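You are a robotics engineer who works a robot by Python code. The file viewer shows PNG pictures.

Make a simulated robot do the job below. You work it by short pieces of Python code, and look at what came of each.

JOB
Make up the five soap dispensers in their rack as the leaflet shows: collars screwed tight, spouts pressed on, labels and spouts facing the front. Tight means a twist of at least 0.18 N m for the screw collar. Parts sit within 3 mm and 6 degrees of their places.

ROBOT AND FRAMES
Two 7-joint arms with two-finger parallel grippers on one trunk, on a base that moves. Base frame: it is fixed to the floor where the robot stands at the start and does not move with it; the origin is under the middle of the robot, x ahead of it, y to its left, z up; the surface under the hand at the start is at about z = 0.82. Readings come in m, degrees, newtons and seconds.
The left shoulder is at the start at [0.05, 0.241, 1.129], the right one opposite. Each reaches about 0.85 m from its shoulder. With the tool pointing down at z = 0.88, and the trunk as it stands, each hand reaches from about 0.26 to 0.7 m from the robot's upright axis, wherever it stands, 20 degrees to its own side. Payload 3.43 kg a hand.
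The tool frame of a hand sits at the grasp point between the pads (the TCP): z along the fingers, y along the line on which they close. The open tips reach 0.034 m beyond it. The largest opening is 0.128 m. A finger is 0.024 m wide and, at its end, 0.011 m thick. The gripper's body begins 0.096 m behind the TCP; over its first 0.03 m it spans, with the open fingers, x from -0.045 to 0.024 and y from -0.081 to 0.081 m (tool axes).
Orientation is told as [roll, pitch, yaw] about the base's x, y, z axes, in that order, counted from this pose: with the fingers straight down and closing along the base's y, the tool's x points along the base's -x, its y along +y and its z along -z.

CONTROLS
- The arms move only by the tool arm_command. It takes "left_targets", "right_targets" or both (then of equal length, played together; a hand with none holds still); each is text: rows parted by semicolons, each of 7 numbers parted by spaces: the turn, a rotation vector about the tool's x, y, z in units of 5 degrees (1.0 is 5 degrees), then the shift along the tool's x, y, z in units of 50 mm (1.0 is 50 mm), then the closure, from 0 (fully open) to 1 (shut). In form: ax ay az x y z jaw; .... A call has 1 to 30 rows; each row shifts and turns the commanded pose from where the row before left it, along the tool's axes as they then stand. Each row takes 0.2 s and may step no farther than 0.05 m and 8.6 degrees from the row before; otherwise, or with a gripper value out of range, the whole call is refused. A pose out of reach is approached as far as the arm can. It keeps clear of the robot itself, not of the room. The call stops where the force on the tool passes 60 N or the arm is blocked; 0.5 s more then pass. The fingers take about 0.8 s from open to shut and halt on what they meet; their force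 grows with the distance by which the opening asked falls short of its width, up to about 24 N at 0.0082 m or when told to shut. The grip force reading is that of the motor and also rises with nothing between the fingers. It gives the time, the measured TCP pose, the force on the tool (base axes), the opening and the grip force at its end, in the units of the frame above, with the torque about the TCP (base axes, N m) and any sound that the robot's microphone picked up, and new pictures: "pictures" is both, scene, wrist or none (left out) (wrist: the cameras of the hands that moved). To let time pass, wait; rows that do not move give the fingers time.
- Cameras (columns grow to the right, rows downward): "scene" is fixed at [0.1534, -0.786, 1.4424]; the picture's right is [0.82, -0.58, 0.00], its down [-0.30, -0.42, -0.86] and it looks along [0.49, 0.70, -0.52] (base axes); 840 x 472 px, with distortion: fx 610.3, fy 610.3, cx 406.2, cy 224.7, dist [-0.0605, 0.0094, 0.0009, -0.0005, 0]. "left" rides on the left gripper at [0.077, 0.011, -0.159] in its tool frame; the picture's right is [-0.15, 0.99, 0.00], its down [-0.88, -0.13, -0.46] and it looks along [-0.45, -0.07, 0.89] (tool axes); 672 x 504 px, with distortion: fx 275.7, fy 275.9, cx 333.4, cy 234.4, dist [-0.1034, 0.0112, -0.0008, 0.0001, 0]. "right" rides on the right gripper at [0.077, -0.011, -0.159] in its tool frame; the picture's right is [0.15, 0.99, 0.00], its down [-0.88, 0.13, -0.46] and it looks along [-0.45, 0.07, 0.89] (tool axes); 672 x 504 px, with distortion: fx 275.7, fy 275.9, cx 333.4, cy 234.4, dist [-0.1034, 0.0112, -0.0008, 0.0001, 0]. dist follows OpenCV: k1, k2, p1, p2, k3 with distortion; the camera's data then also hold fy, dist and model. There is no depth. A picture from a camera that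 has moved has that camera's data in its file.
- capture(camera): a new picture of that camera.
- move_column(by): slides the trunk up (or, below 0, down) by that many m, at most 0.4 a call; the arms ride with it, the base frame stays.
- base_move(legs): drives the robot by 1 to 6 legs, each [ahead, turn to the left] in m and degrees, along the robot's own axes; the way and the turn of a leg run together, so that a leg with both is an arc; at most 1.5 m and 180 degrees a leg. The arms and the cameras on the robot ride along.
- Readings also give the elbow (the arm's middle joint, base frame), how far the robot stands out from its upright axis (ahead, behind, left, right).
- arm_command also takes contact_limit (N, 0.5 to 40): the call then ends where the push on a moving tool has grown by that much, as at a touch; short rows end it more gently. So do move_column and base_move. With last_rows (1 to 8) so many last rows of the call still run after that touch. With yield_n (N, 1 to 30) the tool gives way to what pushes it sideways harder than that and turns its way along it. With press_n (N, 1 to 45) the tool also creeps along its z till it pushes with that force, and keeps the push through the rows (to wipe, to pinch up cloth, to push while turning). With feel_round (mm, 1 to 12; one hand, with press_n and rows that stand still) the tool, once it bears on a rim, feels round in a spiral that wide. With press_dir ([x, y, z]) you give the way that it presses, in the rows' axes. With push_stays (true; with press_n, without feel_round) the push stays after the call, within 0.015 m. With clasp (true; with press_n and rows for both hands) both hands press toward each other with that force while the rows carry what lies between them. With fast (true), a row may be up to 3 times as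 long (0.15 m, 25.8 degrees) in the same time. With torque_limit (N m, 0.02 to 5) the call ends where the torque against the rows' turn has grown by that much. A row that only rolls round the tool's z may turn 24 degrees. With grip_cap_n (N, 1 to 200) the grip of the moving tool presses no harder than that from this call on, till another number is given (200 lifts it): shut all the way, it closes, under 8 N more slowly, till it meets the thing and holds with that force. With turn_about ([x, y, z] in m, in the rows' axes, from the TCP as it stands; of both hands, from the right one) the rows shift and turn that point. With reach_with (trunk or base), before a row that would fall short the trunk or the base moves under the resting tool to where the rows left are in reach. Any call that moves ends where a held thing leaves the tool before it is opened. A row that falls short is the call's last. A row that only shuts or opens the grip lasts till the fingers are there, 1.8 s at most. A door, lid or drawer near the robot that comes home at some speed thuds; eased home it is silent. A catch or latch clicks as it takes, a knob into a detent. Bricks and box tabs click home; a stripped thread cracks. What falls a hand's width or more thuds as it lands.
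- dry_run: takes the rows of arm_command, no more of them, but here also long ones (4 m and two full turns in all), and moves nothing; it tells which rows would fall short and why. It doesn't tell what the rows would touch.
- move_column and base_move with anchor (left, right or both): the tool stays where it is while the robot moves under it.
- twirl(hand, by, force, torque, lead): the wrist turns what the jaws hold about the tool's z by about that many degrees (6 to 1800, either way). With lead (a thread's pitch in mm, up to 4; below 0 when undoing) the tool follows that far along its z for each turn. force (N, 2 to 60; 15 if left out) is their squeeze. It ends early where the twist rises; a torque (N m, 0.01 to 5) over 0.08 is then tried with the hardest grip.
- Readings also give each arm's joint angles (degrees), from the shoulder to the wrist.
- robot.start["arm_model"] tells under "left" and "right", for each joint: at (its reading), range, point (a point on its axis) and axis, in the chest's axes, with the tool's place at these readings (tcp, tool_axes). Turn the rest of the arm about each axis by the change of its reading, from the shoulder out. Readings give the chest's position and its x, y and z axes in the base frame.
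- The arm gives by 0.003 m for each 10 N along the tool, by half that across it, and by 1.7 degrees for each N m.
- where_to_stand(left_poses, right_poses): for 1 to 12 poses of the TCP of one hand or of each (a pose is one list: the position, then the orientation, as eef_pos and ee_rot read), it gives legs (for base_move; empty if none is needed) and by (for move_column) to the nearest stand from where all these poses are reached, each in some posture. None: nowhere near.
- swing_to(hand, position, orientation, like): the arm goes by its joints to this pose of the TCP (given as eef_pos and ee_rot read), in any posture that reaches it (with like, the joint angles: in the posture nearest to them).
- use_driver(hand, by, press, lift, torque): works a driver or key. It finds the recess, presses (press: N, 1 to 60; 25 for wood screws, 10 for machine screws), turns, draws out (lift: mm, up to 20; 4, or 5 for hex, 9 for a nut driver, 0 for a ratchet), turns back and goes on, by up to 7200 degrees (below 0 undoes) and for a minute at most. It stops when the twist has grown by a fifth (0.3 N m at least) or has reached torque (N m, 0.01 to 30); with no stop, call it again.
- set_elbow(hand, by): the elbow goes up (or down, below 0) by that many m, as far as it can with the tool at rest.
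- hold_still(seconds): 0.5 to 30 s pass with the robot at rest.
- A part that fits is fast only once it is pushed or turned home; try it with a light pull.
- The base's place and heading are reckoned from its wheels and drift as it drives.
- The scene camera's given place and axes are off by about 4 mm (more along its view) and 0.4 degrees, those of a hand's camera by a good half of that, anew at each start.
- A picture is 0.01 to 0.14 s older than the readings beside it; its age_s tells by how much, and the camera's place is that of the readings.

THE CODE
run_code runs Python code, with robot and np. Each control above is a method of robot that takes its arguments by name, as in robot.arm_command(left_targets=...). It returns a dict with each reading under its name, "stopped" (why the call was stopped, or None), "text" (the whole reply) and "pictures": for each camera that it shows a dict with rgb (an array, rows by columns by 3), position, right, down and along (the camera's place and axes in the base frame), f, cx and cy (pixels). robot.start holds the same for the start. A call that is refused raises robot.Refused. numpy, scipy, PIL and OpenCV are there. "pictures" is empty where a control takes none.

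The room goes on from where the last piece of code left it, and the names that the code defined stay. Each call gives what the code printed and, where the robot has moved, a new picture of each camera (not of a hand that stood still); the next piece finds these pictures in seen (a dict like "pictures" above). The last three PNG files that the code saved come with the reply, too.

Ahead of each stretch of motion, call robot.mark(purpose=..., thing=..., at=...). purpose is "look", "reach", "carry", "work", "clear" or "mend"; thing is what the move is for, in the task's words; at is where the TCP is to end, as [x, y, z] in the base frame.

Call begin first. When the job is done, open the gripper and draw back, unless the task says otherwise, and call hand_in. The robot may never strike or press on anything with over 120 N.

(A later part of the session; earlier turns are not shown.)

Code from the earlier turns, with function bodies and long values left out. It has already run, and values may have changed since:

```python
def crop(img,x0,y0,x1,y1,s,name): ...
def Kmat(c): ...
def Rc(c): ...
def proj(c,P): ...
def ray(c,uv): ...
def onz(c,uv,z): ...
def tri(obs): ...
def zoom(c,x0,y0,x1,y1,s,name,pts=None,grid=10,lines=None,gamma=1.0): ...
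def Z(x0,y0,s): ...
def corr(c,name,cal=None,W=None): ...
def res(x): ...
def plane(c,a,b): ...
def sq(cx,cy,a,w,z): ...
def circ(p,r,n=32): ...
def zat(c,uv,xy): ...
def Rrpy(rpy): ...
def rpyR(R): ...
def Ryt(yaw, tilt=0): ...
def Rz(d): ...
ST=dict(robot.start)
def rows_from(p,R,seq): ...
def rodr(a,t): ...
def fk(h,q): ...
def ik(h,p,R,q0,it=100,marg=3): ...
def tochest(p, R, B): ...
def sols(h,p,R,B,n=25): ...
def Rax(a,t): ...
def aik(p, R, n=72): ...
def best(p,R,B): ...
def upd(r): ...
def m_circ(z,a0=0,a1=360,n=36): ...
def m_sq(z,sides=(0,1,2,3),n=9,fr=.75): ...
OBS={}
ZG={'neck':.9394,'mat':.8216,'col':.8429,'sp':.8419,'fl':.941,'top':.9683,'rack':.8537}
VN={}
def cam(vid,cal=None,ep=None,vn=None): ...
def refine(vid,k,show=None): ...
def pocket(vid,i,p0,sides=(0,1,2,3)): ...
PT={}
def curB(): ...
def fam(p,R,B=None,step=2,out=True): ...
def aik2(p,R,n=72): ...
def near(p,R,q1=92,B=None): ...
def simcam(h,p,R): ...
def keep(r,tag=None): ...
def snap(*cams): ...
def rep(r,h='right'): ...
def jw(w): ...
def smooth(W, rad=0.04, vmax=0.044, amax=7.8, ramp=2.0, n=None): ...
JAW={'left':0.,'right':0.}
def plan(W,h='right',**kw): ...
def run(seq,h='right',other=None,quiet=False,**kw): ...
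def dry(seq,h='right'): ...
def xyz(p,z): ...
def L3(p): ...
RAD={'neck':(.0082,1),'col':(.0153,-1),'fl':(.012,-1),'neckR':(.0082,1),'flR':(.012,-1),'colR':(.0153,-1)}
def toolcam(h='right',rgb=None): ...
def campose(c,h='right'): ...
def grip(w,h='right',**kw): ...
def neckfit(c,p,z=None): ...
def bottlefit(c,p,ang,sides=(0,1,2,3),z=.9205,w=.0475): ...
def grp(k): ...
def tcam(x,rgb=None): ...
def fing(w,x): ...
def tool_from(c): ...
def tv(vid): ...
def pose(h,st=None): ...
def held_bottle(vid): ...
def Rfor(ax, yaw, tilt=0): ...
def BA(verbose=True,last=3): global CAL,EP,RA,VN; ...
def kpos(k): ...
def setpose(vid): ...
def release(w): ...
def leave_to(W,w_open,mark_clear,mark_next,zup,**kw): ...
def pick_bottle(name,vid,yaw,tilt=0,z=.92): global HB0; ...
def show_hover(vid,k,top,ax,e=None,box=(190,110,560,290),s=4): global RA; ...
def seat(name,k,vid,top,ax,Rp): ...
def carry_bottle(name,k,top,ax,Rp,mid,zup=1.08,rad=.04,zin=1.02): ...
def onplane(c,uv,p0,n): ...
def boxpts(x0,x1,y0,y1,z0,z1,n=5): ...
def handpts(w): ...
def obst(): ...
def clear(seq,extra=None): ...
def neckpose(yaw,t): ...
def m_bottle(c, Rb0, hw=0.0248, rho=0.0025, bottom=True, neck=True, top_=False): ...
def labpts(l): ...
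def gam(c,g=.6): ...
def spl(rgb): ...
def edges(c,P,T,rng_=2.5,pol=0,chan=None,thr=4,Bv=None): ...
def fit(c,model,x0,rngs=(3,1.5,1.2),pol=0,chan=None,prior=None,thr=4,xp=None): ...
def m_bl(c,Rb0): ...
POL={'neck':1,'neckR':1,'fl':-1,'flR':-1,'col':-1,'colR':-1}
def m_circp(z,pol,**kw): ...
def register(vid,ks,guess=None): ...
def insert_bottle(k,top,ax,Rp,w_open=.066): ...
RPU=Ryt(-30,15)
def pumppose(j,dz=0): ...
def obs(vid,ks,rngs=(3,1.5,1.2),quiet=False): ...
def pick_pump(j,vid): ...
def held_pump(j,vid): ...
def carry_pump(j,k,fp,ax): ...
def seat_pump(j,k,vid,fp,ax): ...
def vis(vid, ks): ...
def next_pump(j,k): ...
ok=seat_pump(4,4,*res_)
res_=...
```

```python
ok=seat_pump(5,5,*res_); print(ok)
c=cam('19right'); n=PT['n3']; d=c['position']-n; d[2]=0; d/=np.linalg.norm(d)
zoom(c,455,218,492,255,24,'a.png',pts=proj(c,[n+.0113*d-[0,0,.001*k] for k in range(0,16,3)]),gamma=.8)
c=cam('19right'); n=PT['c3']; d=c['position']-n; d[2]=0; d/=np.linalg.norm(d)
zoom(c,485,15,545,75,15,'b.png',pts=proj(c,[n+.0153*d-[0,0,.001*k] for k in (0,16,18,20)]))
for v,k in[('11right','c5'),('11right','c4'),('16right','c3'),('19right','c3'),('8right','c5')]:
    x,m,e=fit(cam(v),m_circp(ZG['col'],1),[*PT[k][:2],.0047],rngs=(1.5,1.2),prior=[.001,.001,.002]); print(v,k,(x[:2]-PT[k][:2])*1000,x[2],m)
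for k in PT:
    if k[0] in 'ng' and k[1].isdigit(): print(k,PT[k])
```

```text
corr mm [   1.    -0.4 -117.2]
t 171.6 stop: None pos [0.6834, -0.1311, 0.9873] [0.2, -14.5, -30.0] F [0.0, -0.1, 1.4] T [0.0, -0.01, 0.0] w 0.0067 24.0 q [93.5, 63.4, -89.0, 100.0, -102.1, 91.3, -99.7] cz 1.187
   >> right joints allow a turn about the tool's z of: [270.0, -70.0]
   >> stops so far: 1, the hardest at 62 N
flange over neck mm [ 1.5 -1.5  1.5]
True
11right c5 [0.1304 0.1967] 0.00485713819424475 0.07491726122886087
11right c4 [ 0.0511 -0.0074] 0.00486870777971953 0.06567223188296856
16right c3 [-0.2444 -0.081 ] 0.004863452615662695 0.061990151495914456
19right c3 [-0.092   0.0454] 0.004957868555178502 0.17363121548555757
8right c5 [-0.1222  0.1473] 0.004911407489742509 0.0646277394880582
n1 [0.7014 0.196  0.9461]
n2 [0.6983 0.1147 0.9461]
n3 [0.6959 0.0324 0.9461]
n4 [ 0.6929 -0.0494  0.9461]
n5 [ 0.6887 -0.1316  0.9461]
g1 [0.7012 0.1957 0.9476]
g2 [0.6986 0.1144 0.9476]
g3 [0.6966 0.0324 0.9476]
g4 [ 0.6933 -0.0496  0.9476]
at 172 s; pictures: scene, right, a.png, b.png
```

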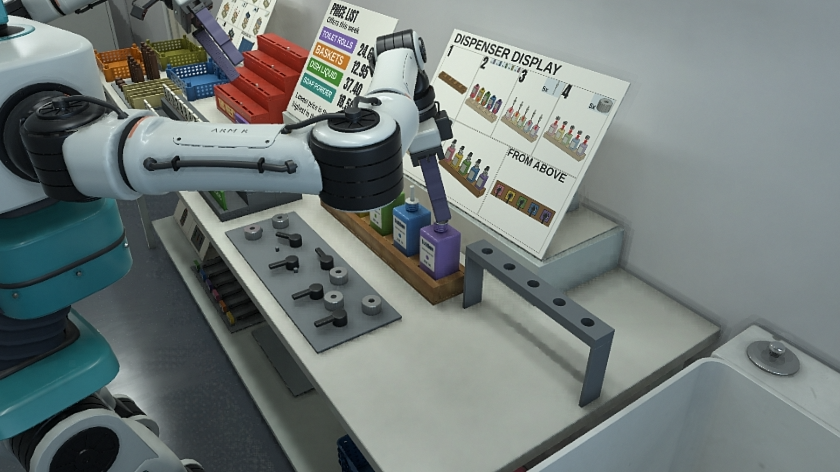

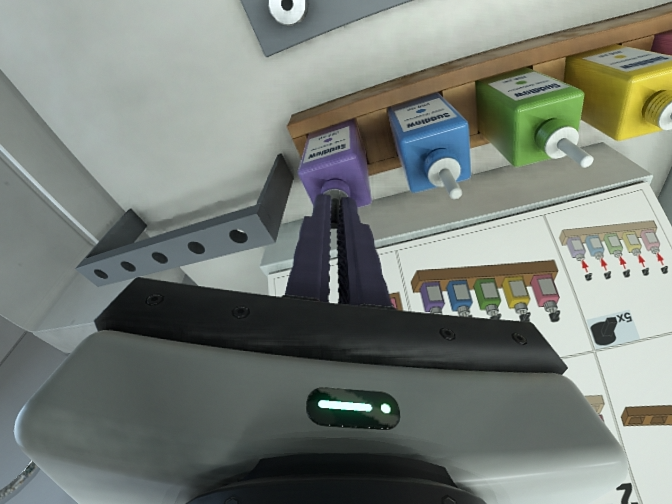

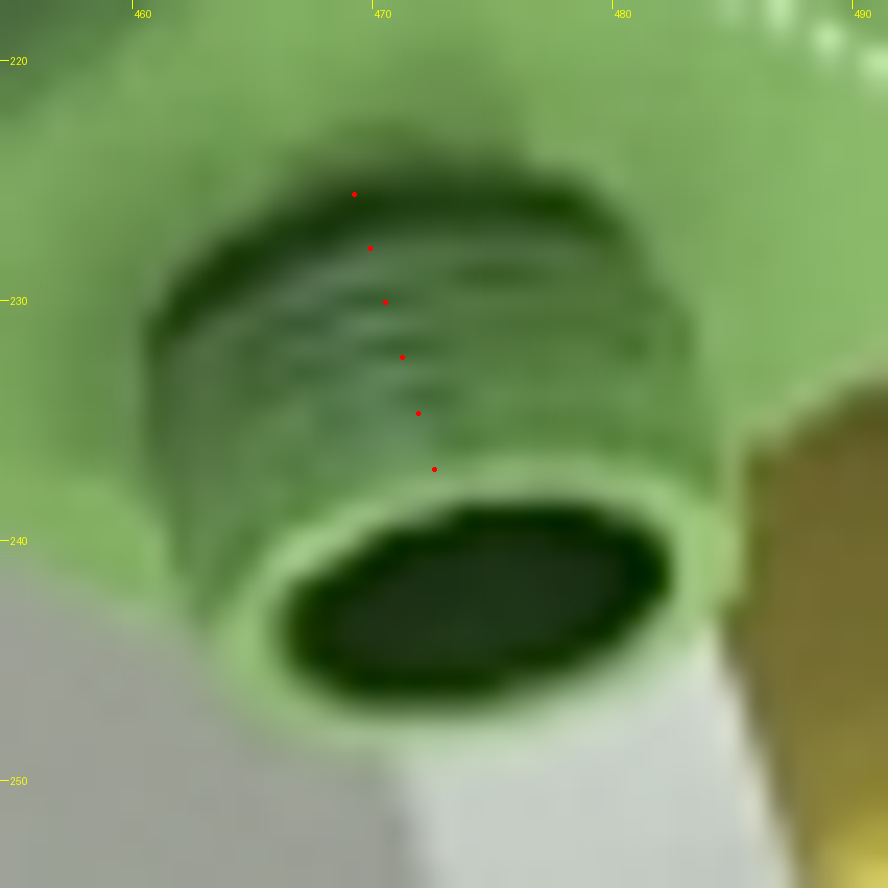

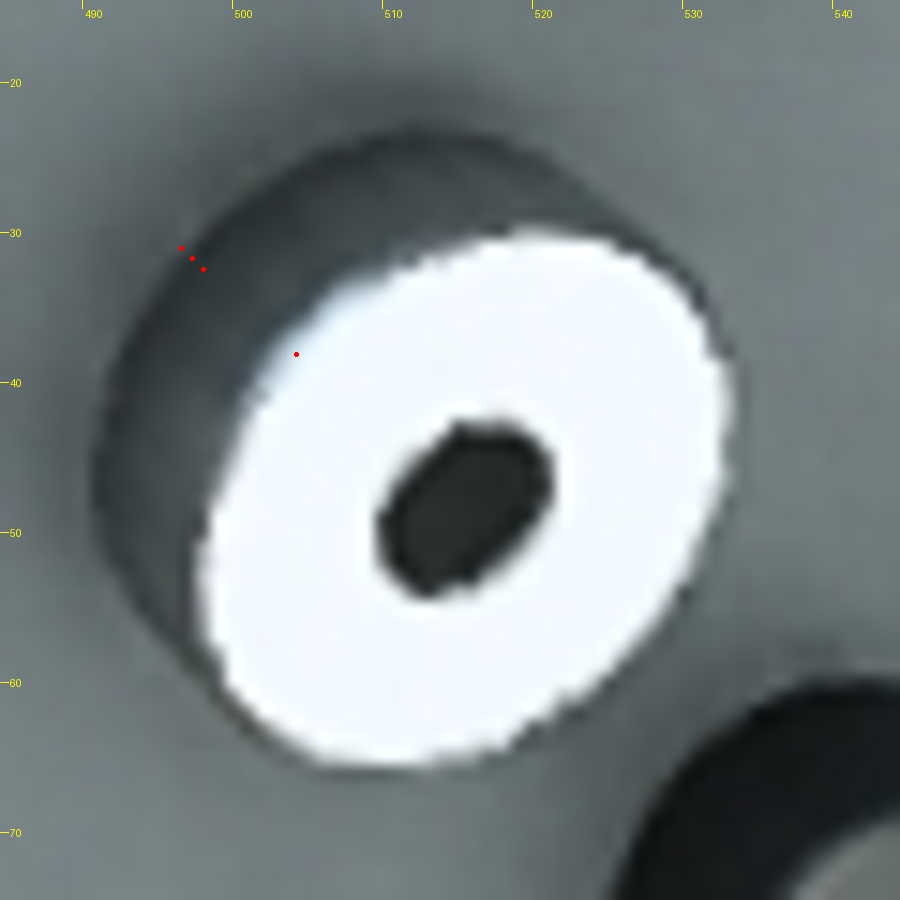

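```python
def colpose(j,dz=0): return xyz(PT['c%d'%j],ZG['mat']+.0045+.034+dz)
p,R=pose('right'); h=colpose(5,.030)
r=leave_to([([.60,-.127,1.015],Ryt(-12,4),jw(.045)),(h+[0,0,.035],Ryt(0),jw(.05)),(h,None,None)],.026,'pump 5',dict(purpose='reach',thing='collar for the purple bottle',at=L3(colpose(5))),p[2]+.044,rad=[.014,.04,.02],vmax=.036)
vid='%dright'%snap('right'); PT['g5']=xyz(PT['n5'],ZG['flR'])
e=register(vid,['c5','c4','c3','c2','c1'])
zoom(cam(vid),220,80,600,300,3,'a.png',pts=e,grid=20)
```

```text
t 172.1 stop: None pos [0.6833, -0.1311, 0.9872] [0.1, -14.5, -30.0] F [-0.1, 0.8, -1.0] T [-0.01, 0.02, 0.0] w 0.0255 0.1 q [93.5, 63.4, -89.0, 100.0, -102.1, 91.4, -99.7] cz 1.187
   >> right joints allow a turn about the tool's z of: [270.0, -70.0]
   >> stops so far: 1, the hardest at 62 N
9 every row is in reach
t 174.4 stop: None pos [0.5549, -0.1261, 0.8912] [-0.2, -0.1, 0.0] F [0.3, 0.2, 0.6] T [0.03, -0.02, 0.01] w 0.0496 0.2 q [81.2, 75.7, -92.3, 117.5, -97.1, 81.4, -123.3] cz 1.19
   >> right joints allow a turn about the tool's z of: [290.0, -40.0]
   >> stops so far: 1, the hardest at 62 N
36right c5 [-0.  -0.1] m0.23 | c4 [0. 0.] m0.16 | c3 [-0. -0.] m0.09 | c2 [-0.2 -1.9] m0.19
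rms 0.49 {'col': 0.8429, 'fl': 0.9408, 'flR': 0.9477, 'mat': 0.8227, 'neck': 0.9403, 'neckR': 0.9462, 'rack': 0.8547, 'sp': 0.8419, 'top': 0.9676} cal [-0.01 -0.1   0.12] [-0.22 -1.12 -1.55]
  36right [ 0.24 -0.05  0.05] [0.45 0.19 0.08]
at 174 s; pictures: scene, right, a.png
```

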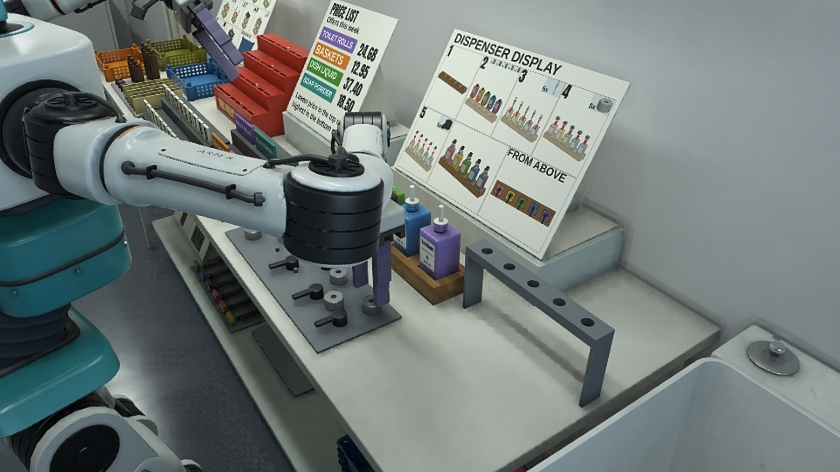

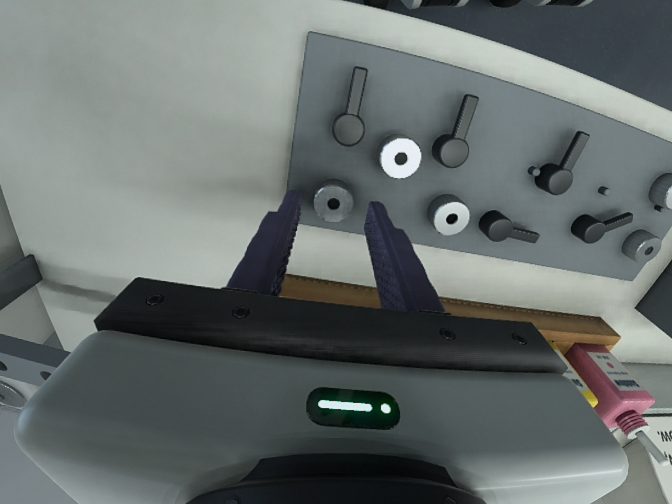

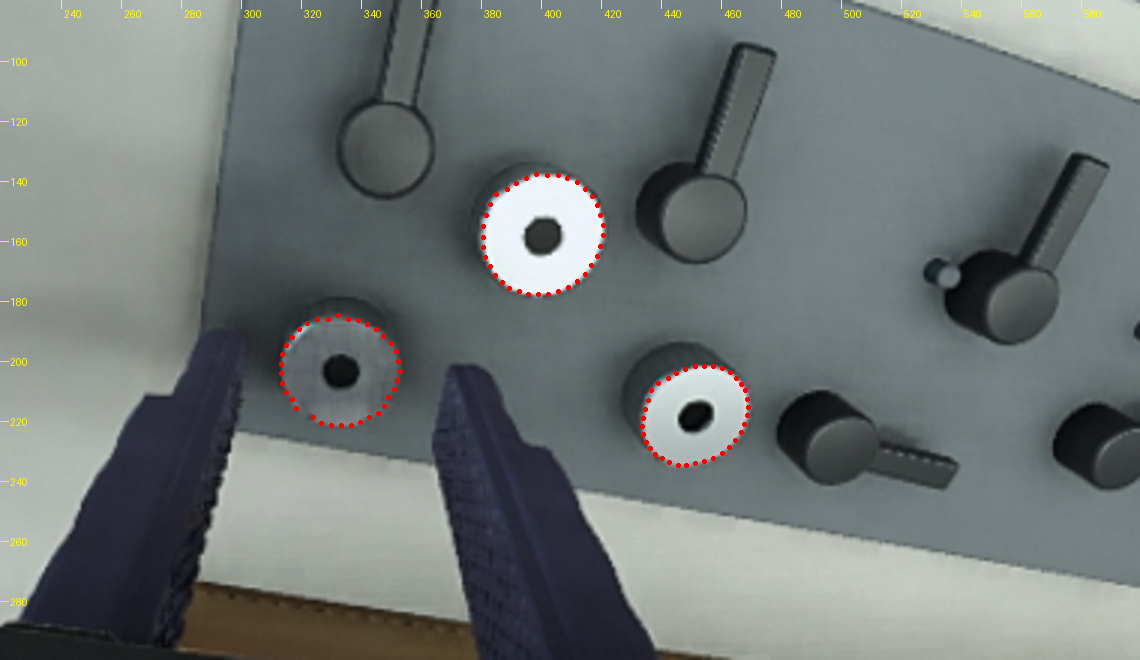

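```python
RAD['col']=(.00487,1); POL['col']=1
OBS.pop(('36right','c2'),None)
e=register('36right',['c5','c4','c3'])
def pick_collar(j,vid,yaw,who):
    setpose(vid); g=colpose(j)
    robot.mark(purpose='reach',thing='collar for the %s bottle'%who,at=L3(g))
    r=run(plan([(g,Ryt(yaw),jw(.044))],vmax=.008,ramp=1),contact_limit=6)
    if r['stopped']: return None
    r=grip(0); return '%dright'%snap('right')
def held_collar(j,v2,vid,others):
    VN[v2]=VN[vid].copy()
    if others: register(v2,others)
    c=cam(v2); pp,RR=tool_from(c)
    x,m,e=fit(c,m_circp(ZG['col'],1),[*pp[:2],.00487],rngs=(3,1.5,1.2),prior=[.002,.002,.0003])
    hp=RR.T@(np.array([x[0],x[1],ZG['col']])-pp); print('hole in tool mm',(hp*1000).round(2),'r',x[2],m,'tool',pp,rpyR(RR))
    return hp,e
v2=pick_collar(5,'36right',0,'purple')
hp,e=held_collar(5,v2,'36right',['c4','c3'])
zoom(cam(v2),290,170,390,260,9,'a.png',pts=e,gamma=.6)
```

```text
36right c5 [-0.1 -0. ] m0.06 | c4 [ 0.1 -0.1] m0.07 | c3 [-0.   0.1] m0.07
rms 0.5 {'col': 0.8428, 'fl': 0.9407, 'flR': 0.9476, 'mat': 0.8226, 'neck': 0.9402, 'neckR': 0.9461, 'rack': 0.8546, 'sp': 0.8418, 'top': 0.9675} cal [-0.01 -0.08  0.12] [-0.17 -1.14 -1.5 ]
  36right [-0.01 -0.04  0.  ] [0.36 0.9  0.7 ]
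t 176.2 stop: None pos [0.5562, -0.1266, 0.8608] [-0.2, 0.0, 0.0] F [-0.1, 1.0, -1.5] T [0.0, 0.0, 0.0] w 0.0487 0.0 q [77.7, 74.5, -93.9, 115.7, -100.0, 77.4, -123.3] cz 1.19
   >> right joints allow a turn about the tool's z of: [290.0, -50.0]
   >> stops so far: 1, the hardest at 62 N
t 177.1 stop: None pos [0.5562, -0.1266, 0.8607] [-0.1, 0.0, 0.0] F [-0.2, 0.6, -0.2] T [0.01, 0.01, 0.02] w 0.031 23.6 q [77.7, 74.5, -93.9, 115.7, -100.0, 77.3, -123.3] cz 1.19
   >> right joints allow a turn about the tool's z of: [290.0, -50.0]
   >> stops so far: 1, the hardest at 62 N
37right c4 [ 0. -0.] m0.07 | c3 [-0.  0.] m0.06
rms 0.49 {'col': 0.8429, 'fl': 0.9407, 'flR': 0.9477, 'mat': 0.8226, 'neck': 0.9402, 'neckR': 0.9461, 'rack': 0.8547, 'sp': 0.8419, 'top': 0.9676} cal [-0.01 -0.08  0.12] [-0.19 -1.14 -1.51]
  37right [-0.05  0.01 -0.04] [ 0.   -0.63 -0.56]
hole in tool mm [ 0.62 -0.09 18.03] r 0.004830479856602004 0.16692329256239513 tool [ 0.5573 -0.1258  0.8609] [-0.2272  0.0021 -0.0961]
at 177 s; pictures: scene, right, a.png
```

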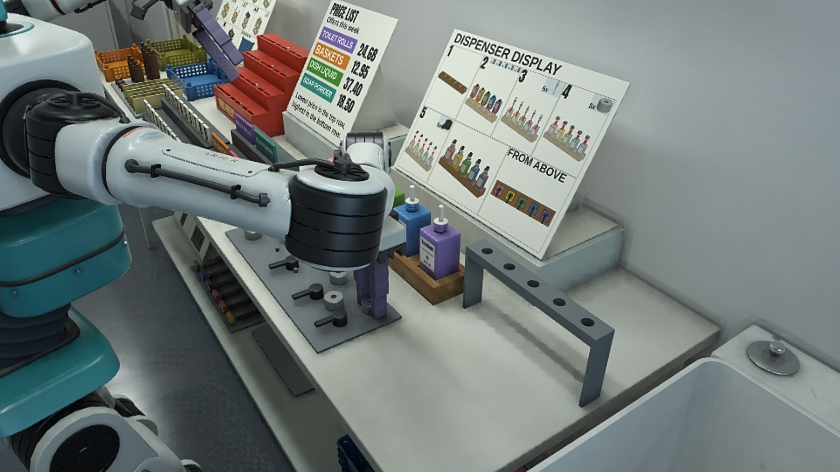

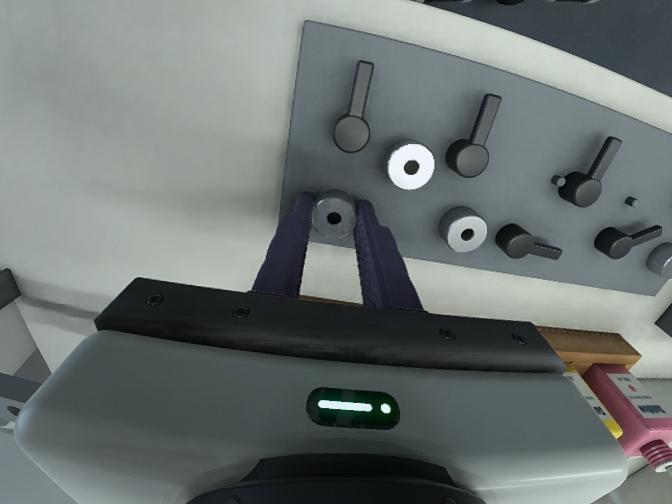

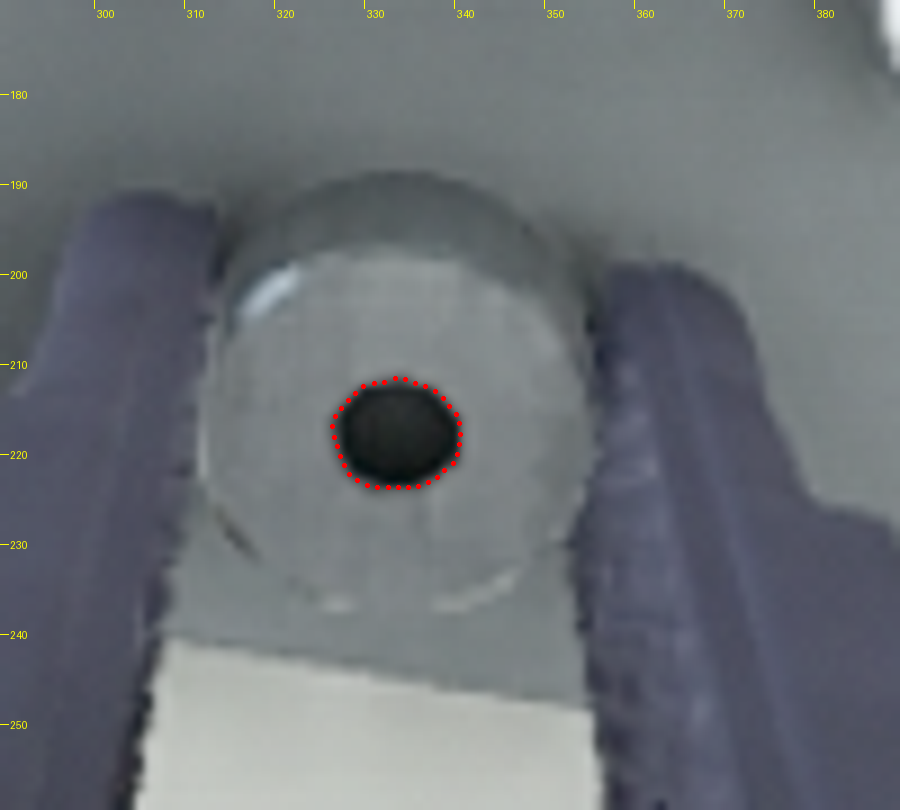

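```python
vs='%dscene'%snap('scene'); obs(vs,['g4','g5']); BA(last=0); print(PT['g5'],PT['n5'],PT['g4'])
STEM=.0268
def carry_collar(k,hp,yaw,who,mid=None):
    p,R=pose('right'); Rp=Ryt(yaw); hov=PT['g%d'%k]+[0,0,STEM+.020+.007]-Rp@hp
    fr=hov+[-.06,0,.012]
    s=plan([(xyz(p,p[2]+.05),R)]+(mid or [])+[(fr,Rp),(hov+[0,0,.012],Rp),(hov,Rp)],rad=[.025]+[.04]*len(mid or [])+[.035,.012],vmax=.036); d=dry(s); print(len(s),d)
    if not d.startswith('every'): return None
    robot.mark(purpose='carry',thing='collar onto the %s bottle'%who,at=L3(hov-[0,0,.045]))
    r=run(s); return '%dright'%snap('right','left','scene')
setpose(v2); v3=carry_collar(5,hp,0,'purple')
e=register(v3,['g1','g2','g3','g4','c4','c3','c2'])
def show_collar(v3,k,hp,e=None):
    c=cam(v3); pp,RR=tool_from(c); h=pp+RR@hp; G=PT['g%d'%k]; print('corr mm',((G-h)*1000).round(1),rpyR(RR))
    zoom(c,290,150,390,250,9,'a.png',lines=[proj(c,circ(G,.0115)),proj(c,circ(h,.00487))],pts=e,gamma=.7)
show_collar(v3,5,hp)
```

```text
38scene g4 [-1.1 -1. ] m0.08 | g5 [ 0.4 -1.4] m0.08
rms 0.5 {'col': 0.8429, 'fl': 0.9407, 'flR': 0.9471, 'mat': 0.8227, 'neck': 0.9402, 'neckR': 0.9461, 'rack': 0.8547, 'sp': 0.8419, 'top': 0.9676} cal [-0.01 -0.07  0.12] [-0.18 -1.16 -1.52]
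  0left [-0.04  0.04 -0.06] [ 0.01  0.64 -0.06]
  0right [ 0.08 -0.03  0.04] [-0.29 -0.64  0.19]
  1left [-0.03 -0.   -0.  ] [0.44 0.04 0.42]
  1right [0.08 0.13 0.04] [ 1.04  0.27 -0.01]
  2right [ 0.06 -0.03 -0.  ] [ 0.45  1.03 -0.04]
  4right [-0.09  0.05  0.01] [ 1.51 -0.94 -1.08]
  5right [-0.04 -0.03 -0.1 ] [-0.23  0.11  0.27]
  7right [ 0.07  0.05 -0.01] [ 0.15 -1.51  0.8 ]
  8right [-0.08  0.07  0.04] [ 0.85  0.4  -0.7 ]
  10right [-0.02  0.05 -0.11] [0.56 0.25 0.38]
  11right [-0.08 -0.1   0.01] [-1.14  0.12  0.78]
  13right [0.1  0.04 0.02] [-0.46  0.3  -0.46]
  14right [-0.04 -0.01  0.01] [ 0.67 -0.39 -0.83]
  16right [ 0.02  0.03 -0.01] [-0.39 -0.53  0.42]
  19right [-0.03 -0.07 -0.03] [-1.04  0.51  0.13]
  20right [0.02 0.01 0.06] [-0.71 -0.62  0.98]
  21right [ 0.05  0.04 -0.02] [ 0.01 -0.06 -1.44]
  22right [ 0.07 -0.02  0.03] [-0.    0.15 -0.08]
  24right [-0.02  0.02 -0.  ] [-0.09 -0.05 -0.56]
  25right [-0.04  0.05  0.05] [-0.79 -0.75 -0.65]
  26right [-0.04 -0.03 -0.01] [-0.57  0.76 -0.01]
  27right [ 0.1  -0.01  0.03] [ 0.42  1.13 -0.39]
  28right [-0.01  0.03  0.  ] [-0.62 -0.18  0.2 ]
  29right [-0.09  0.04 -0.07] [-0.19 -0.21  1.1 ]
  30right [-0.09  0.02  0.05] [-0.14 -0.68 -0.33]
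  32right [-0.08  0.14  0.03] [-0.7   0.33 -0.33]
  33right [ 0.02 -0.03  0.02] [0.49 0.41 0.17]
  35right [ 0.09 -0.03 -0.01] [ 0.06 -0.16  0.63]
  36right [-0.01 -0.04  0.01] [0.38 0.94 0.75]
  37right [-0.05  0.01 -0.04] [ 0.02 -0.63 -0.55]
[ 0.6898 -0.1323  0.9471] [ 0.6887 -0.1316  0.9461] [ 0.6931 -0.0496  0.9471]
9 every row is in reach
t 179.2 stop: None pos [0.6891, -0.1327, 1.0207] [0.1, 0.1, 0.0] F [-0.3, -0.2, 0.0] T [-0.02, 0.0, 0.01] w 0.031 24.3 q [97.8, 58.5, -88.3, 82.1, -86.9, 98.8, -141.8] cz 1.1851
   >> right joints allow a turn about the tool's z of: [310.0, -30.0]
   >> stops so far: 1, the hardest at 62 N
39right g1 [-0.  -0.1] m0.07 | g2 [0.  0.1] m0.10 | g3 [-0.  -0.1] m0.06 | g4 [0. 0.] m0.07 | c3 [-0.  -0.1] m0.07 | c2 [0.1 0.1] m0.04
rms 0.49 {'col': 0.8429, 'fl': 0.9407, 'flR': 0.9473, 'mat': 0.8227, 'neck': 0.9402, 'neckR': 0.9461, 'rack': 0.8547, 'sp': 0.8419, 'top': 0.9676} cal [-0.01 -0.07  0.12] [-0.19 -1.17 -1.51]
  39right [-0.02  0.09 -0.1 ] [-0.02 -0.12 -0.75]
corr mm [ -1.    0.1 -54.8] [-0.0341  0.1563  0.0158]
at 179 s; pictures: scene, right, a.png
```

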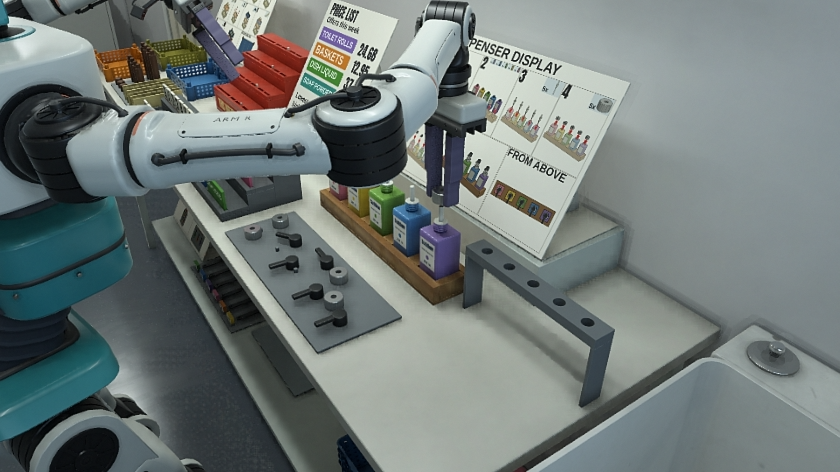

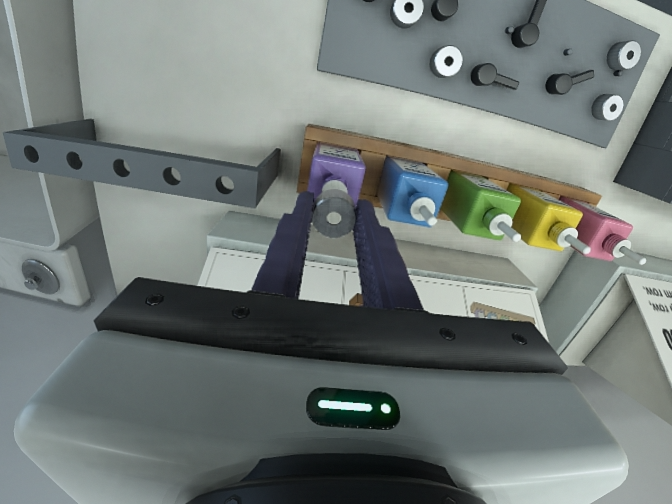

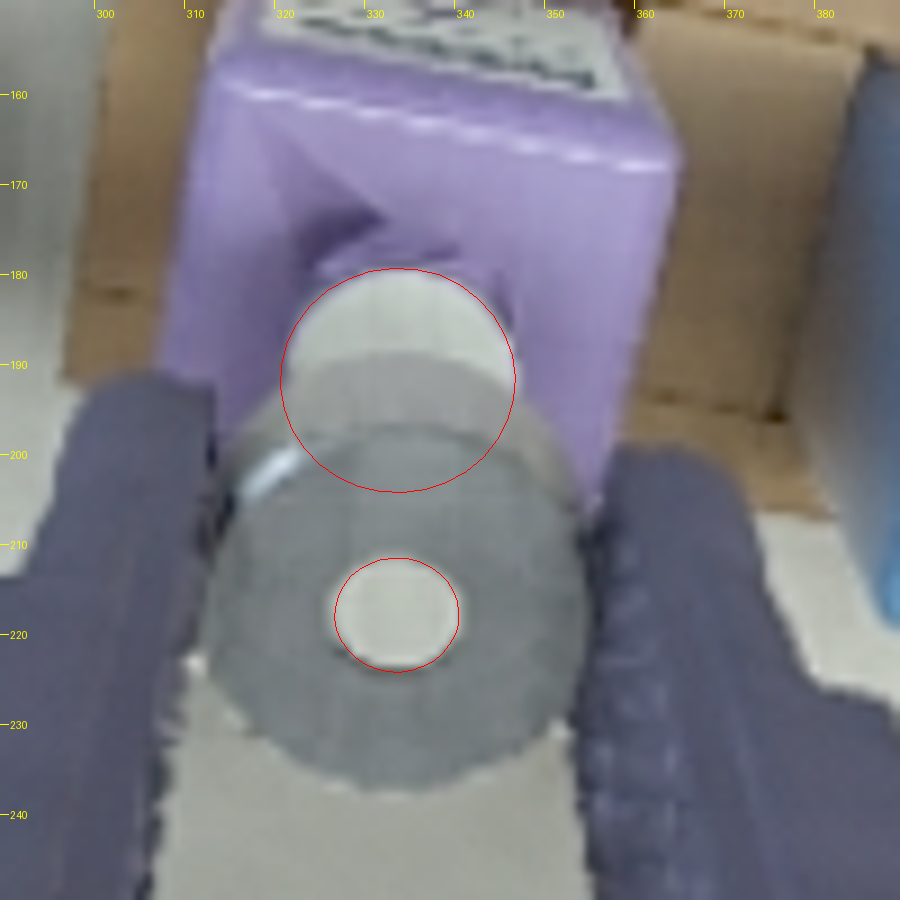

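```python
def arc_g(v3,k,yaw):
    c=cam(v3); G=PT['g%d'%k]
    x,m,e=fit(c,m_circp(G[2],-1,a0=180+yaw-75,a1=180+yaw+80,n=22),[*G[:2],.0115],rngs=(2,1.2),prior=[.002,.002,.00005]); print('flange arc d mm',((x[:2]-G[:2])*1000).round(2),m,len(e))
    return np.array([x[0],x[1],G[2]]) if m<.2 and len(e)>15 else G
def lower_collar(k,v3,hp,yaw,who,zend=.006):
    p,R=setpose(v3); G=arc_g(v3,k,yaw); N=xyz(PT['n%d'%k],G[2]); Rp=Ryt(yaw); h0=(p+R@hp)[2]-G[2]
    zs=list(np.linspace(h0-.004,.032,5))+[.030,.028,.026,.023,.020]+list(np.arange(.0185,zend-.0001,-.0015))
    seq=[(G+(N-G)*np.clip((.026-z)/.006,0,1)*.7+[0,0,z]-Rp@hp,Rp,1.) for z in zs]
    robot.mark(purpose='carry',thing='collar onto the %s bottle'%who,at=L3(G+[0,0,.012]-Rp@hp))
    r=run(seq,contact_limit=4); p,R=pose('right'); d=p+R@hp-G; print('collar top over flange mm',(d*1000).round(1)); return d[2]
d=lower_collar(5,v3,hp,0,'purple')
i=snap('right','scene'); zoom(cam('%dright'%i),290,160,390,260,8,'a.png',gamma=.7); zoom(cam('%dscene'%i),415,180,470,250,12,'b.png',gamma=.8)
```

```text
flange arc d mm [0.21 0.27] 0.054962328142659375 22
t 183.2 stop: stopped in row 17 (right hand): the force on the tool changed by as much as was asked; the commanded pose now lies on the row's line, as far along as the tool got pos [0.6858, -0.1339, 0.9778] [0.5, -0.2, -0.1] F [1.1, 0.7, 0.5] T [-0.03, 0.01, 0.01] w 0.031 23.9 q [93.1, 60.0, -89.1, 84.6, -88.6, 93.2, -141.1] cz 1.1851
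   >> right joints allow a turn about the tool's z of: [310.0, -30.0]
   >> stops so far: 1, the hardest at 62 N
   >> stopped in row 17 (right hand): the force on the tool changed by as much as was asked; the commanded pose now lies on the row's line, as far along as the tool got
collar top over flange mm [-2.  -0.1 12.4]
at 183 s; pictures: scene, right, a.png, b.png
```

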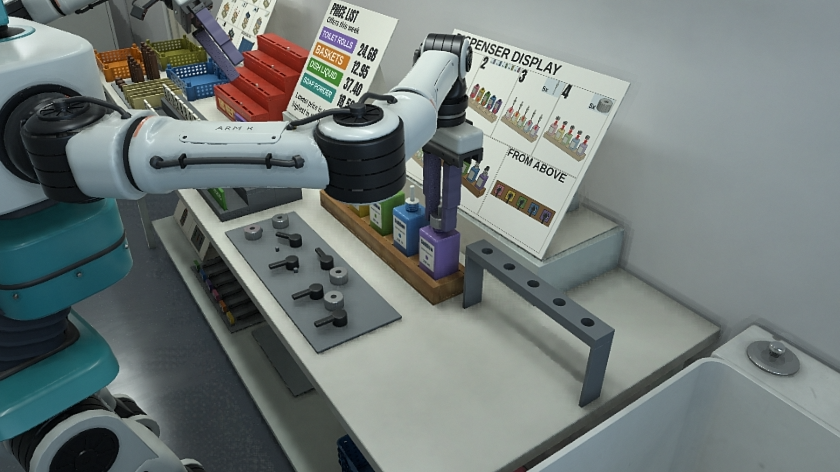

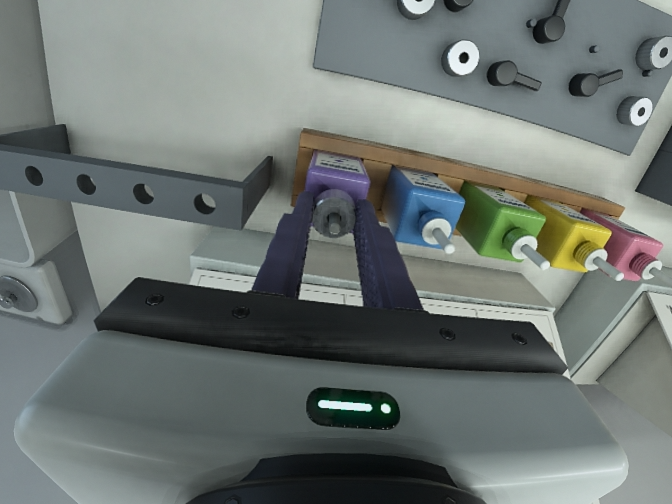

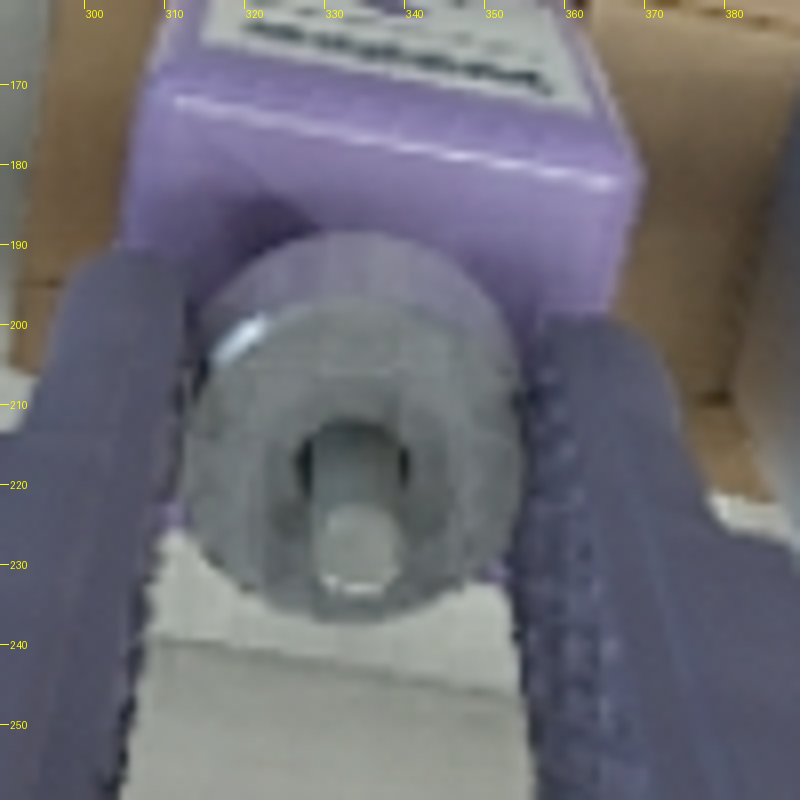

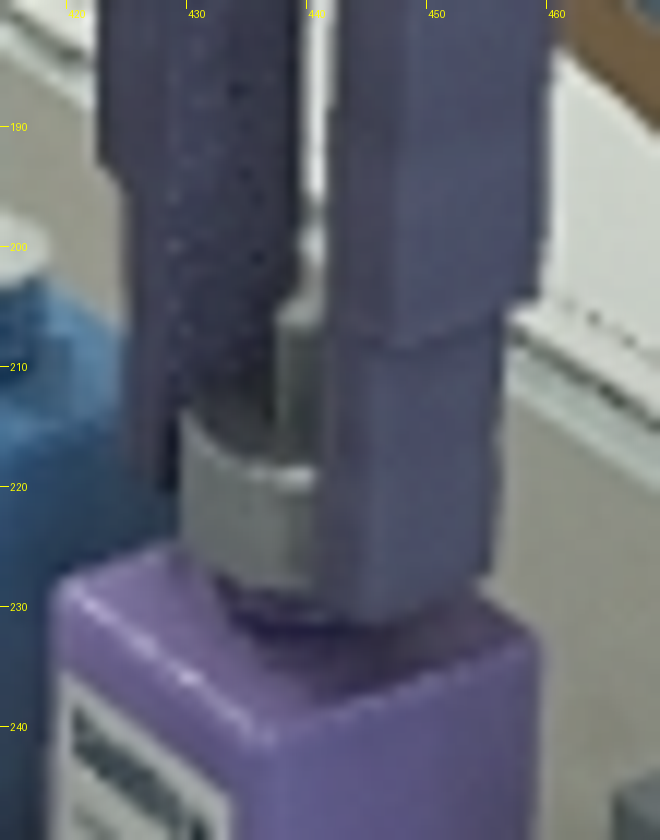

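```python
p0,_=pose('right'); z0=ST['right_eef_pos'][2]
robot.mark(purpose='work',thing='screw the collar onto the purple bottle',at=L3(p0-[0,0,.009]))
r=upd(robot.arm_command(right_targets='; '.join(['0 0 4.75 0 0 0 1']*12),press_n=4,torque_limit=.2,turn_about=[float(hp[0]),0,.025],pictures='none')); rep(r)
print('sank mm',(p0[2]-pose('right')[0][2])*1000,(z0-ST['right_eef_pos'][2])*1000)
i=snap('right','scene'); zoom(cam('%dright'%i),290,160,390,260,8,'a.png',gamma=.7); zoom(cam('%dscene'%i),415,180,470,250,12,'b.png',gamma=.8)
```

```text
t 186.5 stop: None pos [0.6866, -0.1314, 0.9762] [-0.4, -0.4, 74.9] F [0.3, 0.7, 2.9] T [-0.04, 0.04, 0.01] w 0.031 23.4 q [86.9, 59.7, -80.8, 84.8, -92.0, 95.9, 144.2] cz 1.1851
   >> right joints allow a turn about the tool's z of: [20.0, -310.0]
   >> stops so far: 1, the hardest at 62 N
sank mm 2.3255115321267894 1.6000000000000458
at 187 s; pictures: scene, right, a.png, b.png
```

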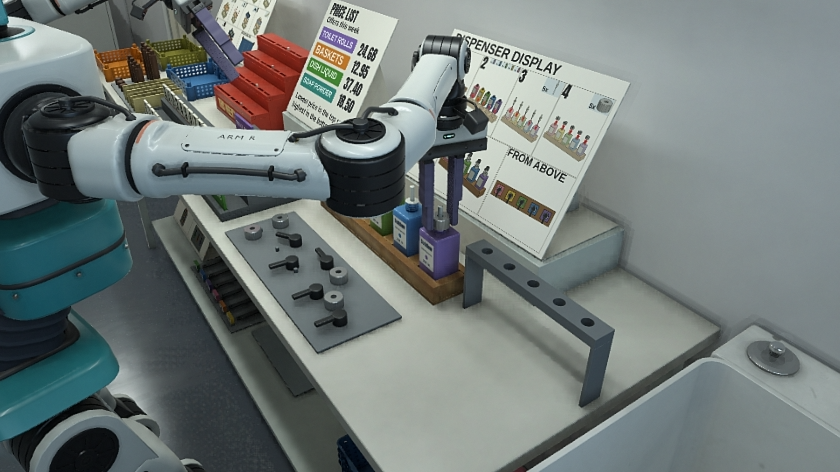

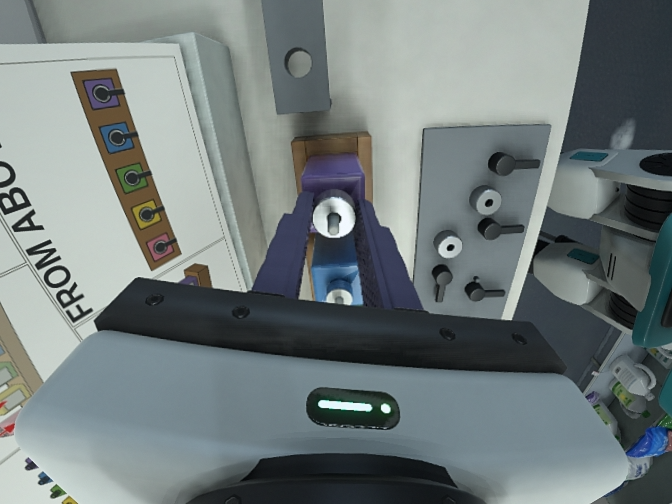

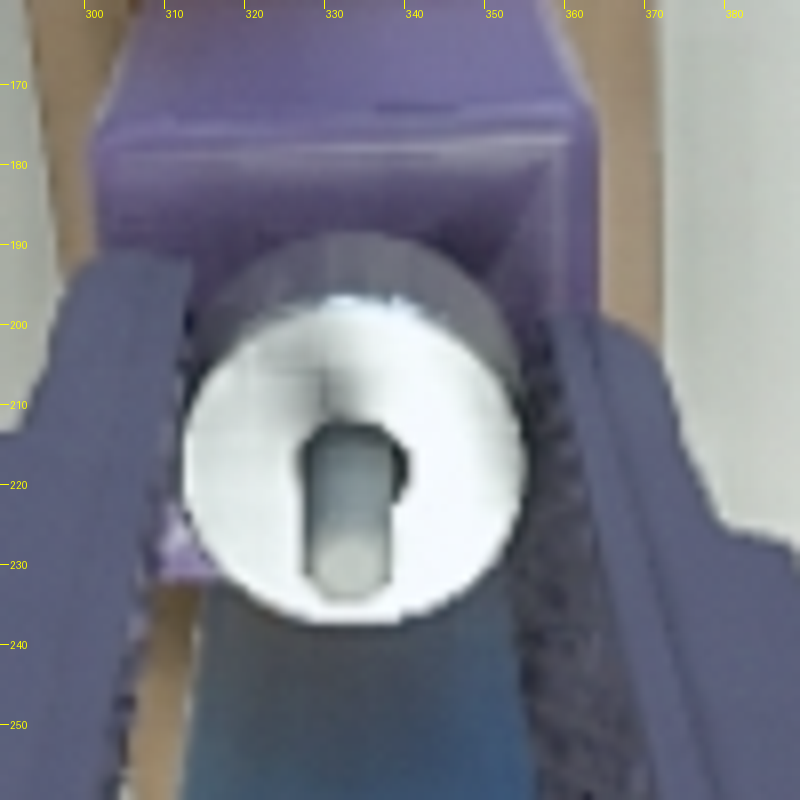

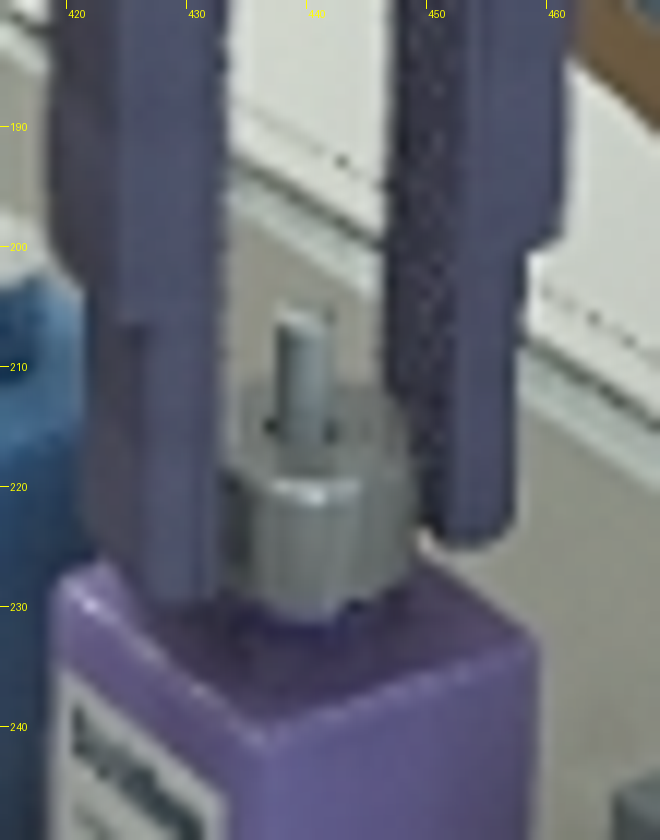

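```python
r=upd(robot.twirl(hand='right',by=1440,force=15,torque=.26,lead=2.7)); rep(r); print({k:v for k,v in r.items() if not k.startswith(('left','right_','chest','text','pictures'))})
print('sank mm',(p0[2]-pose('right')[0][2])*1000,(z0-ST['right_eef_pos'][2])*1000)
i=snap('right','scene'); zoom(cam('%dright'%i),290,160,390,260,8,'a.png',gamma=.7); zoom(cam('%dscene'%i),415,180,470,250,12,'b.png',gamma=.8)
```

```text
t 251.9 stop: the twist at the wrist rose to the torque asked for pos [0.6881, -0.1301, 0.9688] [-0.3, 0.5, -176.7] F [-0.5, -0.9, -0.5] T [-0.02, 0.01, 0.0] w 0.0483 0.1 q [71.2, 56.7, -58.5, 85.0, -101.9, 103.8, 34.8] cz 1.1851
   >> stops so far: 1, the hardest at 62 N
   >> fingers rolled: 833.0
   >> strokes: 7
   >> stopped: the twist at the wrist rose to the torque asked for
{'stopped': 'the twist at the wrist rose to the torque asked for', 'clock': 251.9, 'trunk travel left (down, up)': [-0.356, 0.045], 'robot x, y, heading': [0.1032, 0.1217, 14.4], 'stands out': [0.603, 0.28, 0.55, 0.559], 'stops so far': '1, the hardest at 62 N', 'fingers rolled': 833.0, 'strokes': 7}
sank mm 9.236315993389477 9.000000000000007
at 252 s; pictures: scene, right, a.png, b.png
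```

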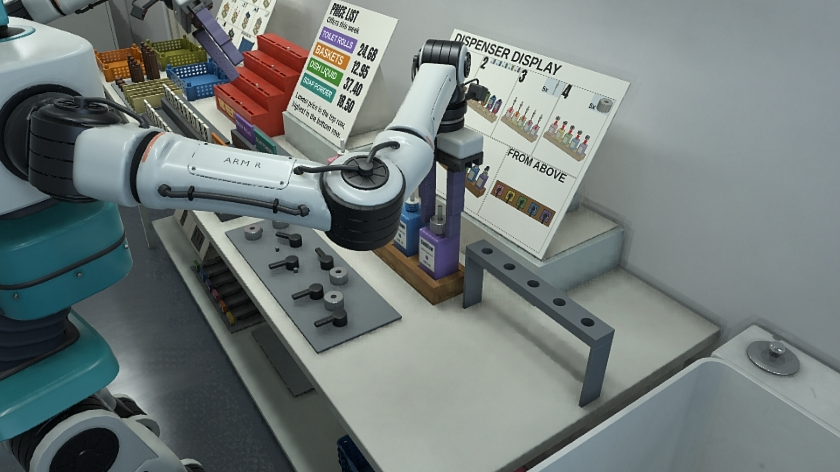

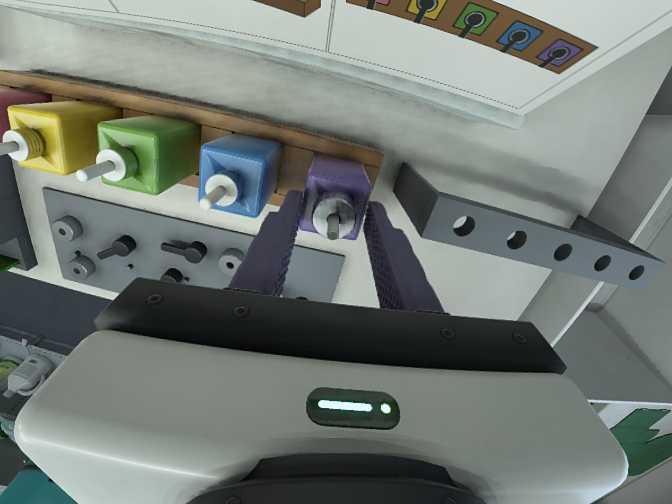

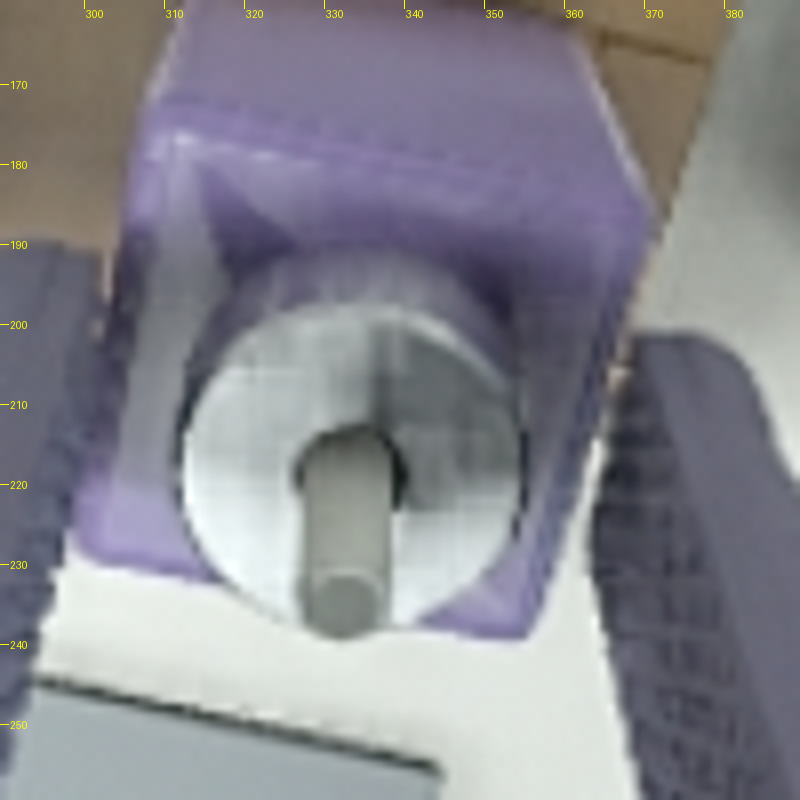

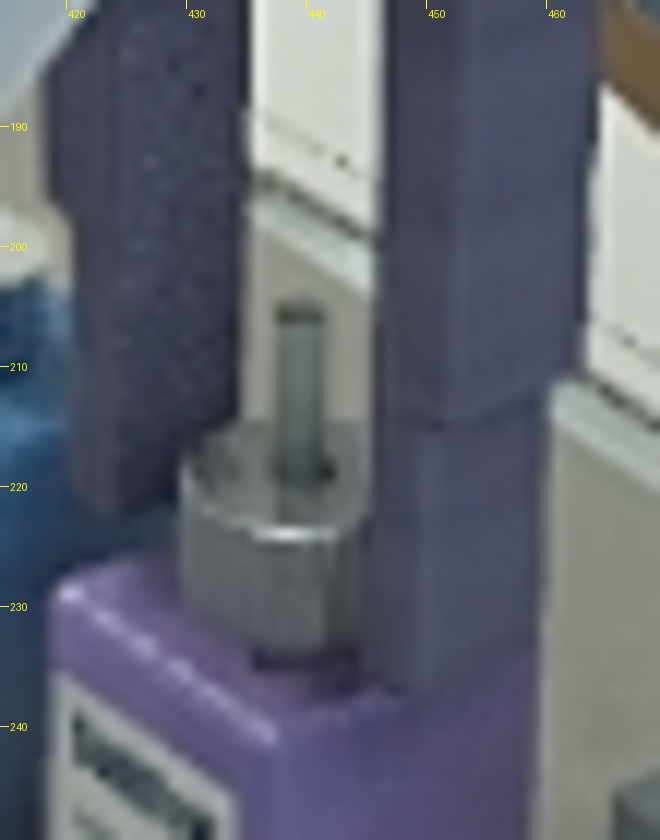

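```python
JAW['right']=jw(.0483); print(ST['right_elbow'])
def goto_mat(h,yaw,w,thing,at,clear_thing,zup=1.022,yaw0=None):
    p,R=pose('right'); y0=rpyR(R)[2] if yaw0 is None else yaw0
    Y=lambda f:Ryt(y0+(yaw-y0)*f)
    robot.mark(purpose='reach',thing=thing,at=L3(at))
    m=np.array([p[0]-.075,p[1]+(h[1]-p[1])*.35,zup-.005])
    s=plan([(xyz(p,zup),R,JAW['right']),(m,Y(.35),jw(w)),(h+[0,0,.04],Y(.9),jw(w)),(h,Y(1),None)],rad=[.014,.04,.025],vmax=.038,amax=8.3); d=dry(s); print(len(s),d)
    if not d.startswith('every'): return None
    r=run(s); return '%dright'%snap('right')
vid=goto_mat(colpose(4,.030),-90,.047,'collar for the blue bottle',colpose(4),'',yaw0=-176.7)
e=register(vid,['c4','c3','c2','c1']); print(ST['right_elbow'])
```

```text
[0.4434, -0.2989, 1.1351]
14 every row is in reach
t 255.1 stop: None pos [0.5105, -0.0828, 0.8909] [-0.1, -0.2, -89.7] F [-0.5, -0.4, -0.3] T [0.0, 0.03, -0.02] w 0.0472 0.0 q [61.5, 71.9, -70.8, 127.4, -101.6, 89.0, -21.9] cz 1.1865
   >> right joints allow a turn about the tool's z of: [190.0, -150.0]
   >> stops so far: 1, the hardest at 62 N
43right c4 [ 0. -0.] m0.06 | c3 [-0.  0.] m0.06
rms 0.49 {'col': 0.8429, 'fl': 0.9407, 'flR': 0.9472, 'mat': 0.8227, 'neck': 0.9402, 'neckR': 0.9461, 'rack': 0.8547, 'sp': 0.8419, 'top': 0.9676} cal [-0.01 -0.07  0.12] [-0.21 -1.19 -1.46]
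  43right [ 0.02  0.04 -0.05] [-0.75  0.09 -0.33]
[0.3818, -0.3529, 1.1387]
at 255 s; pictures: scene, right
```

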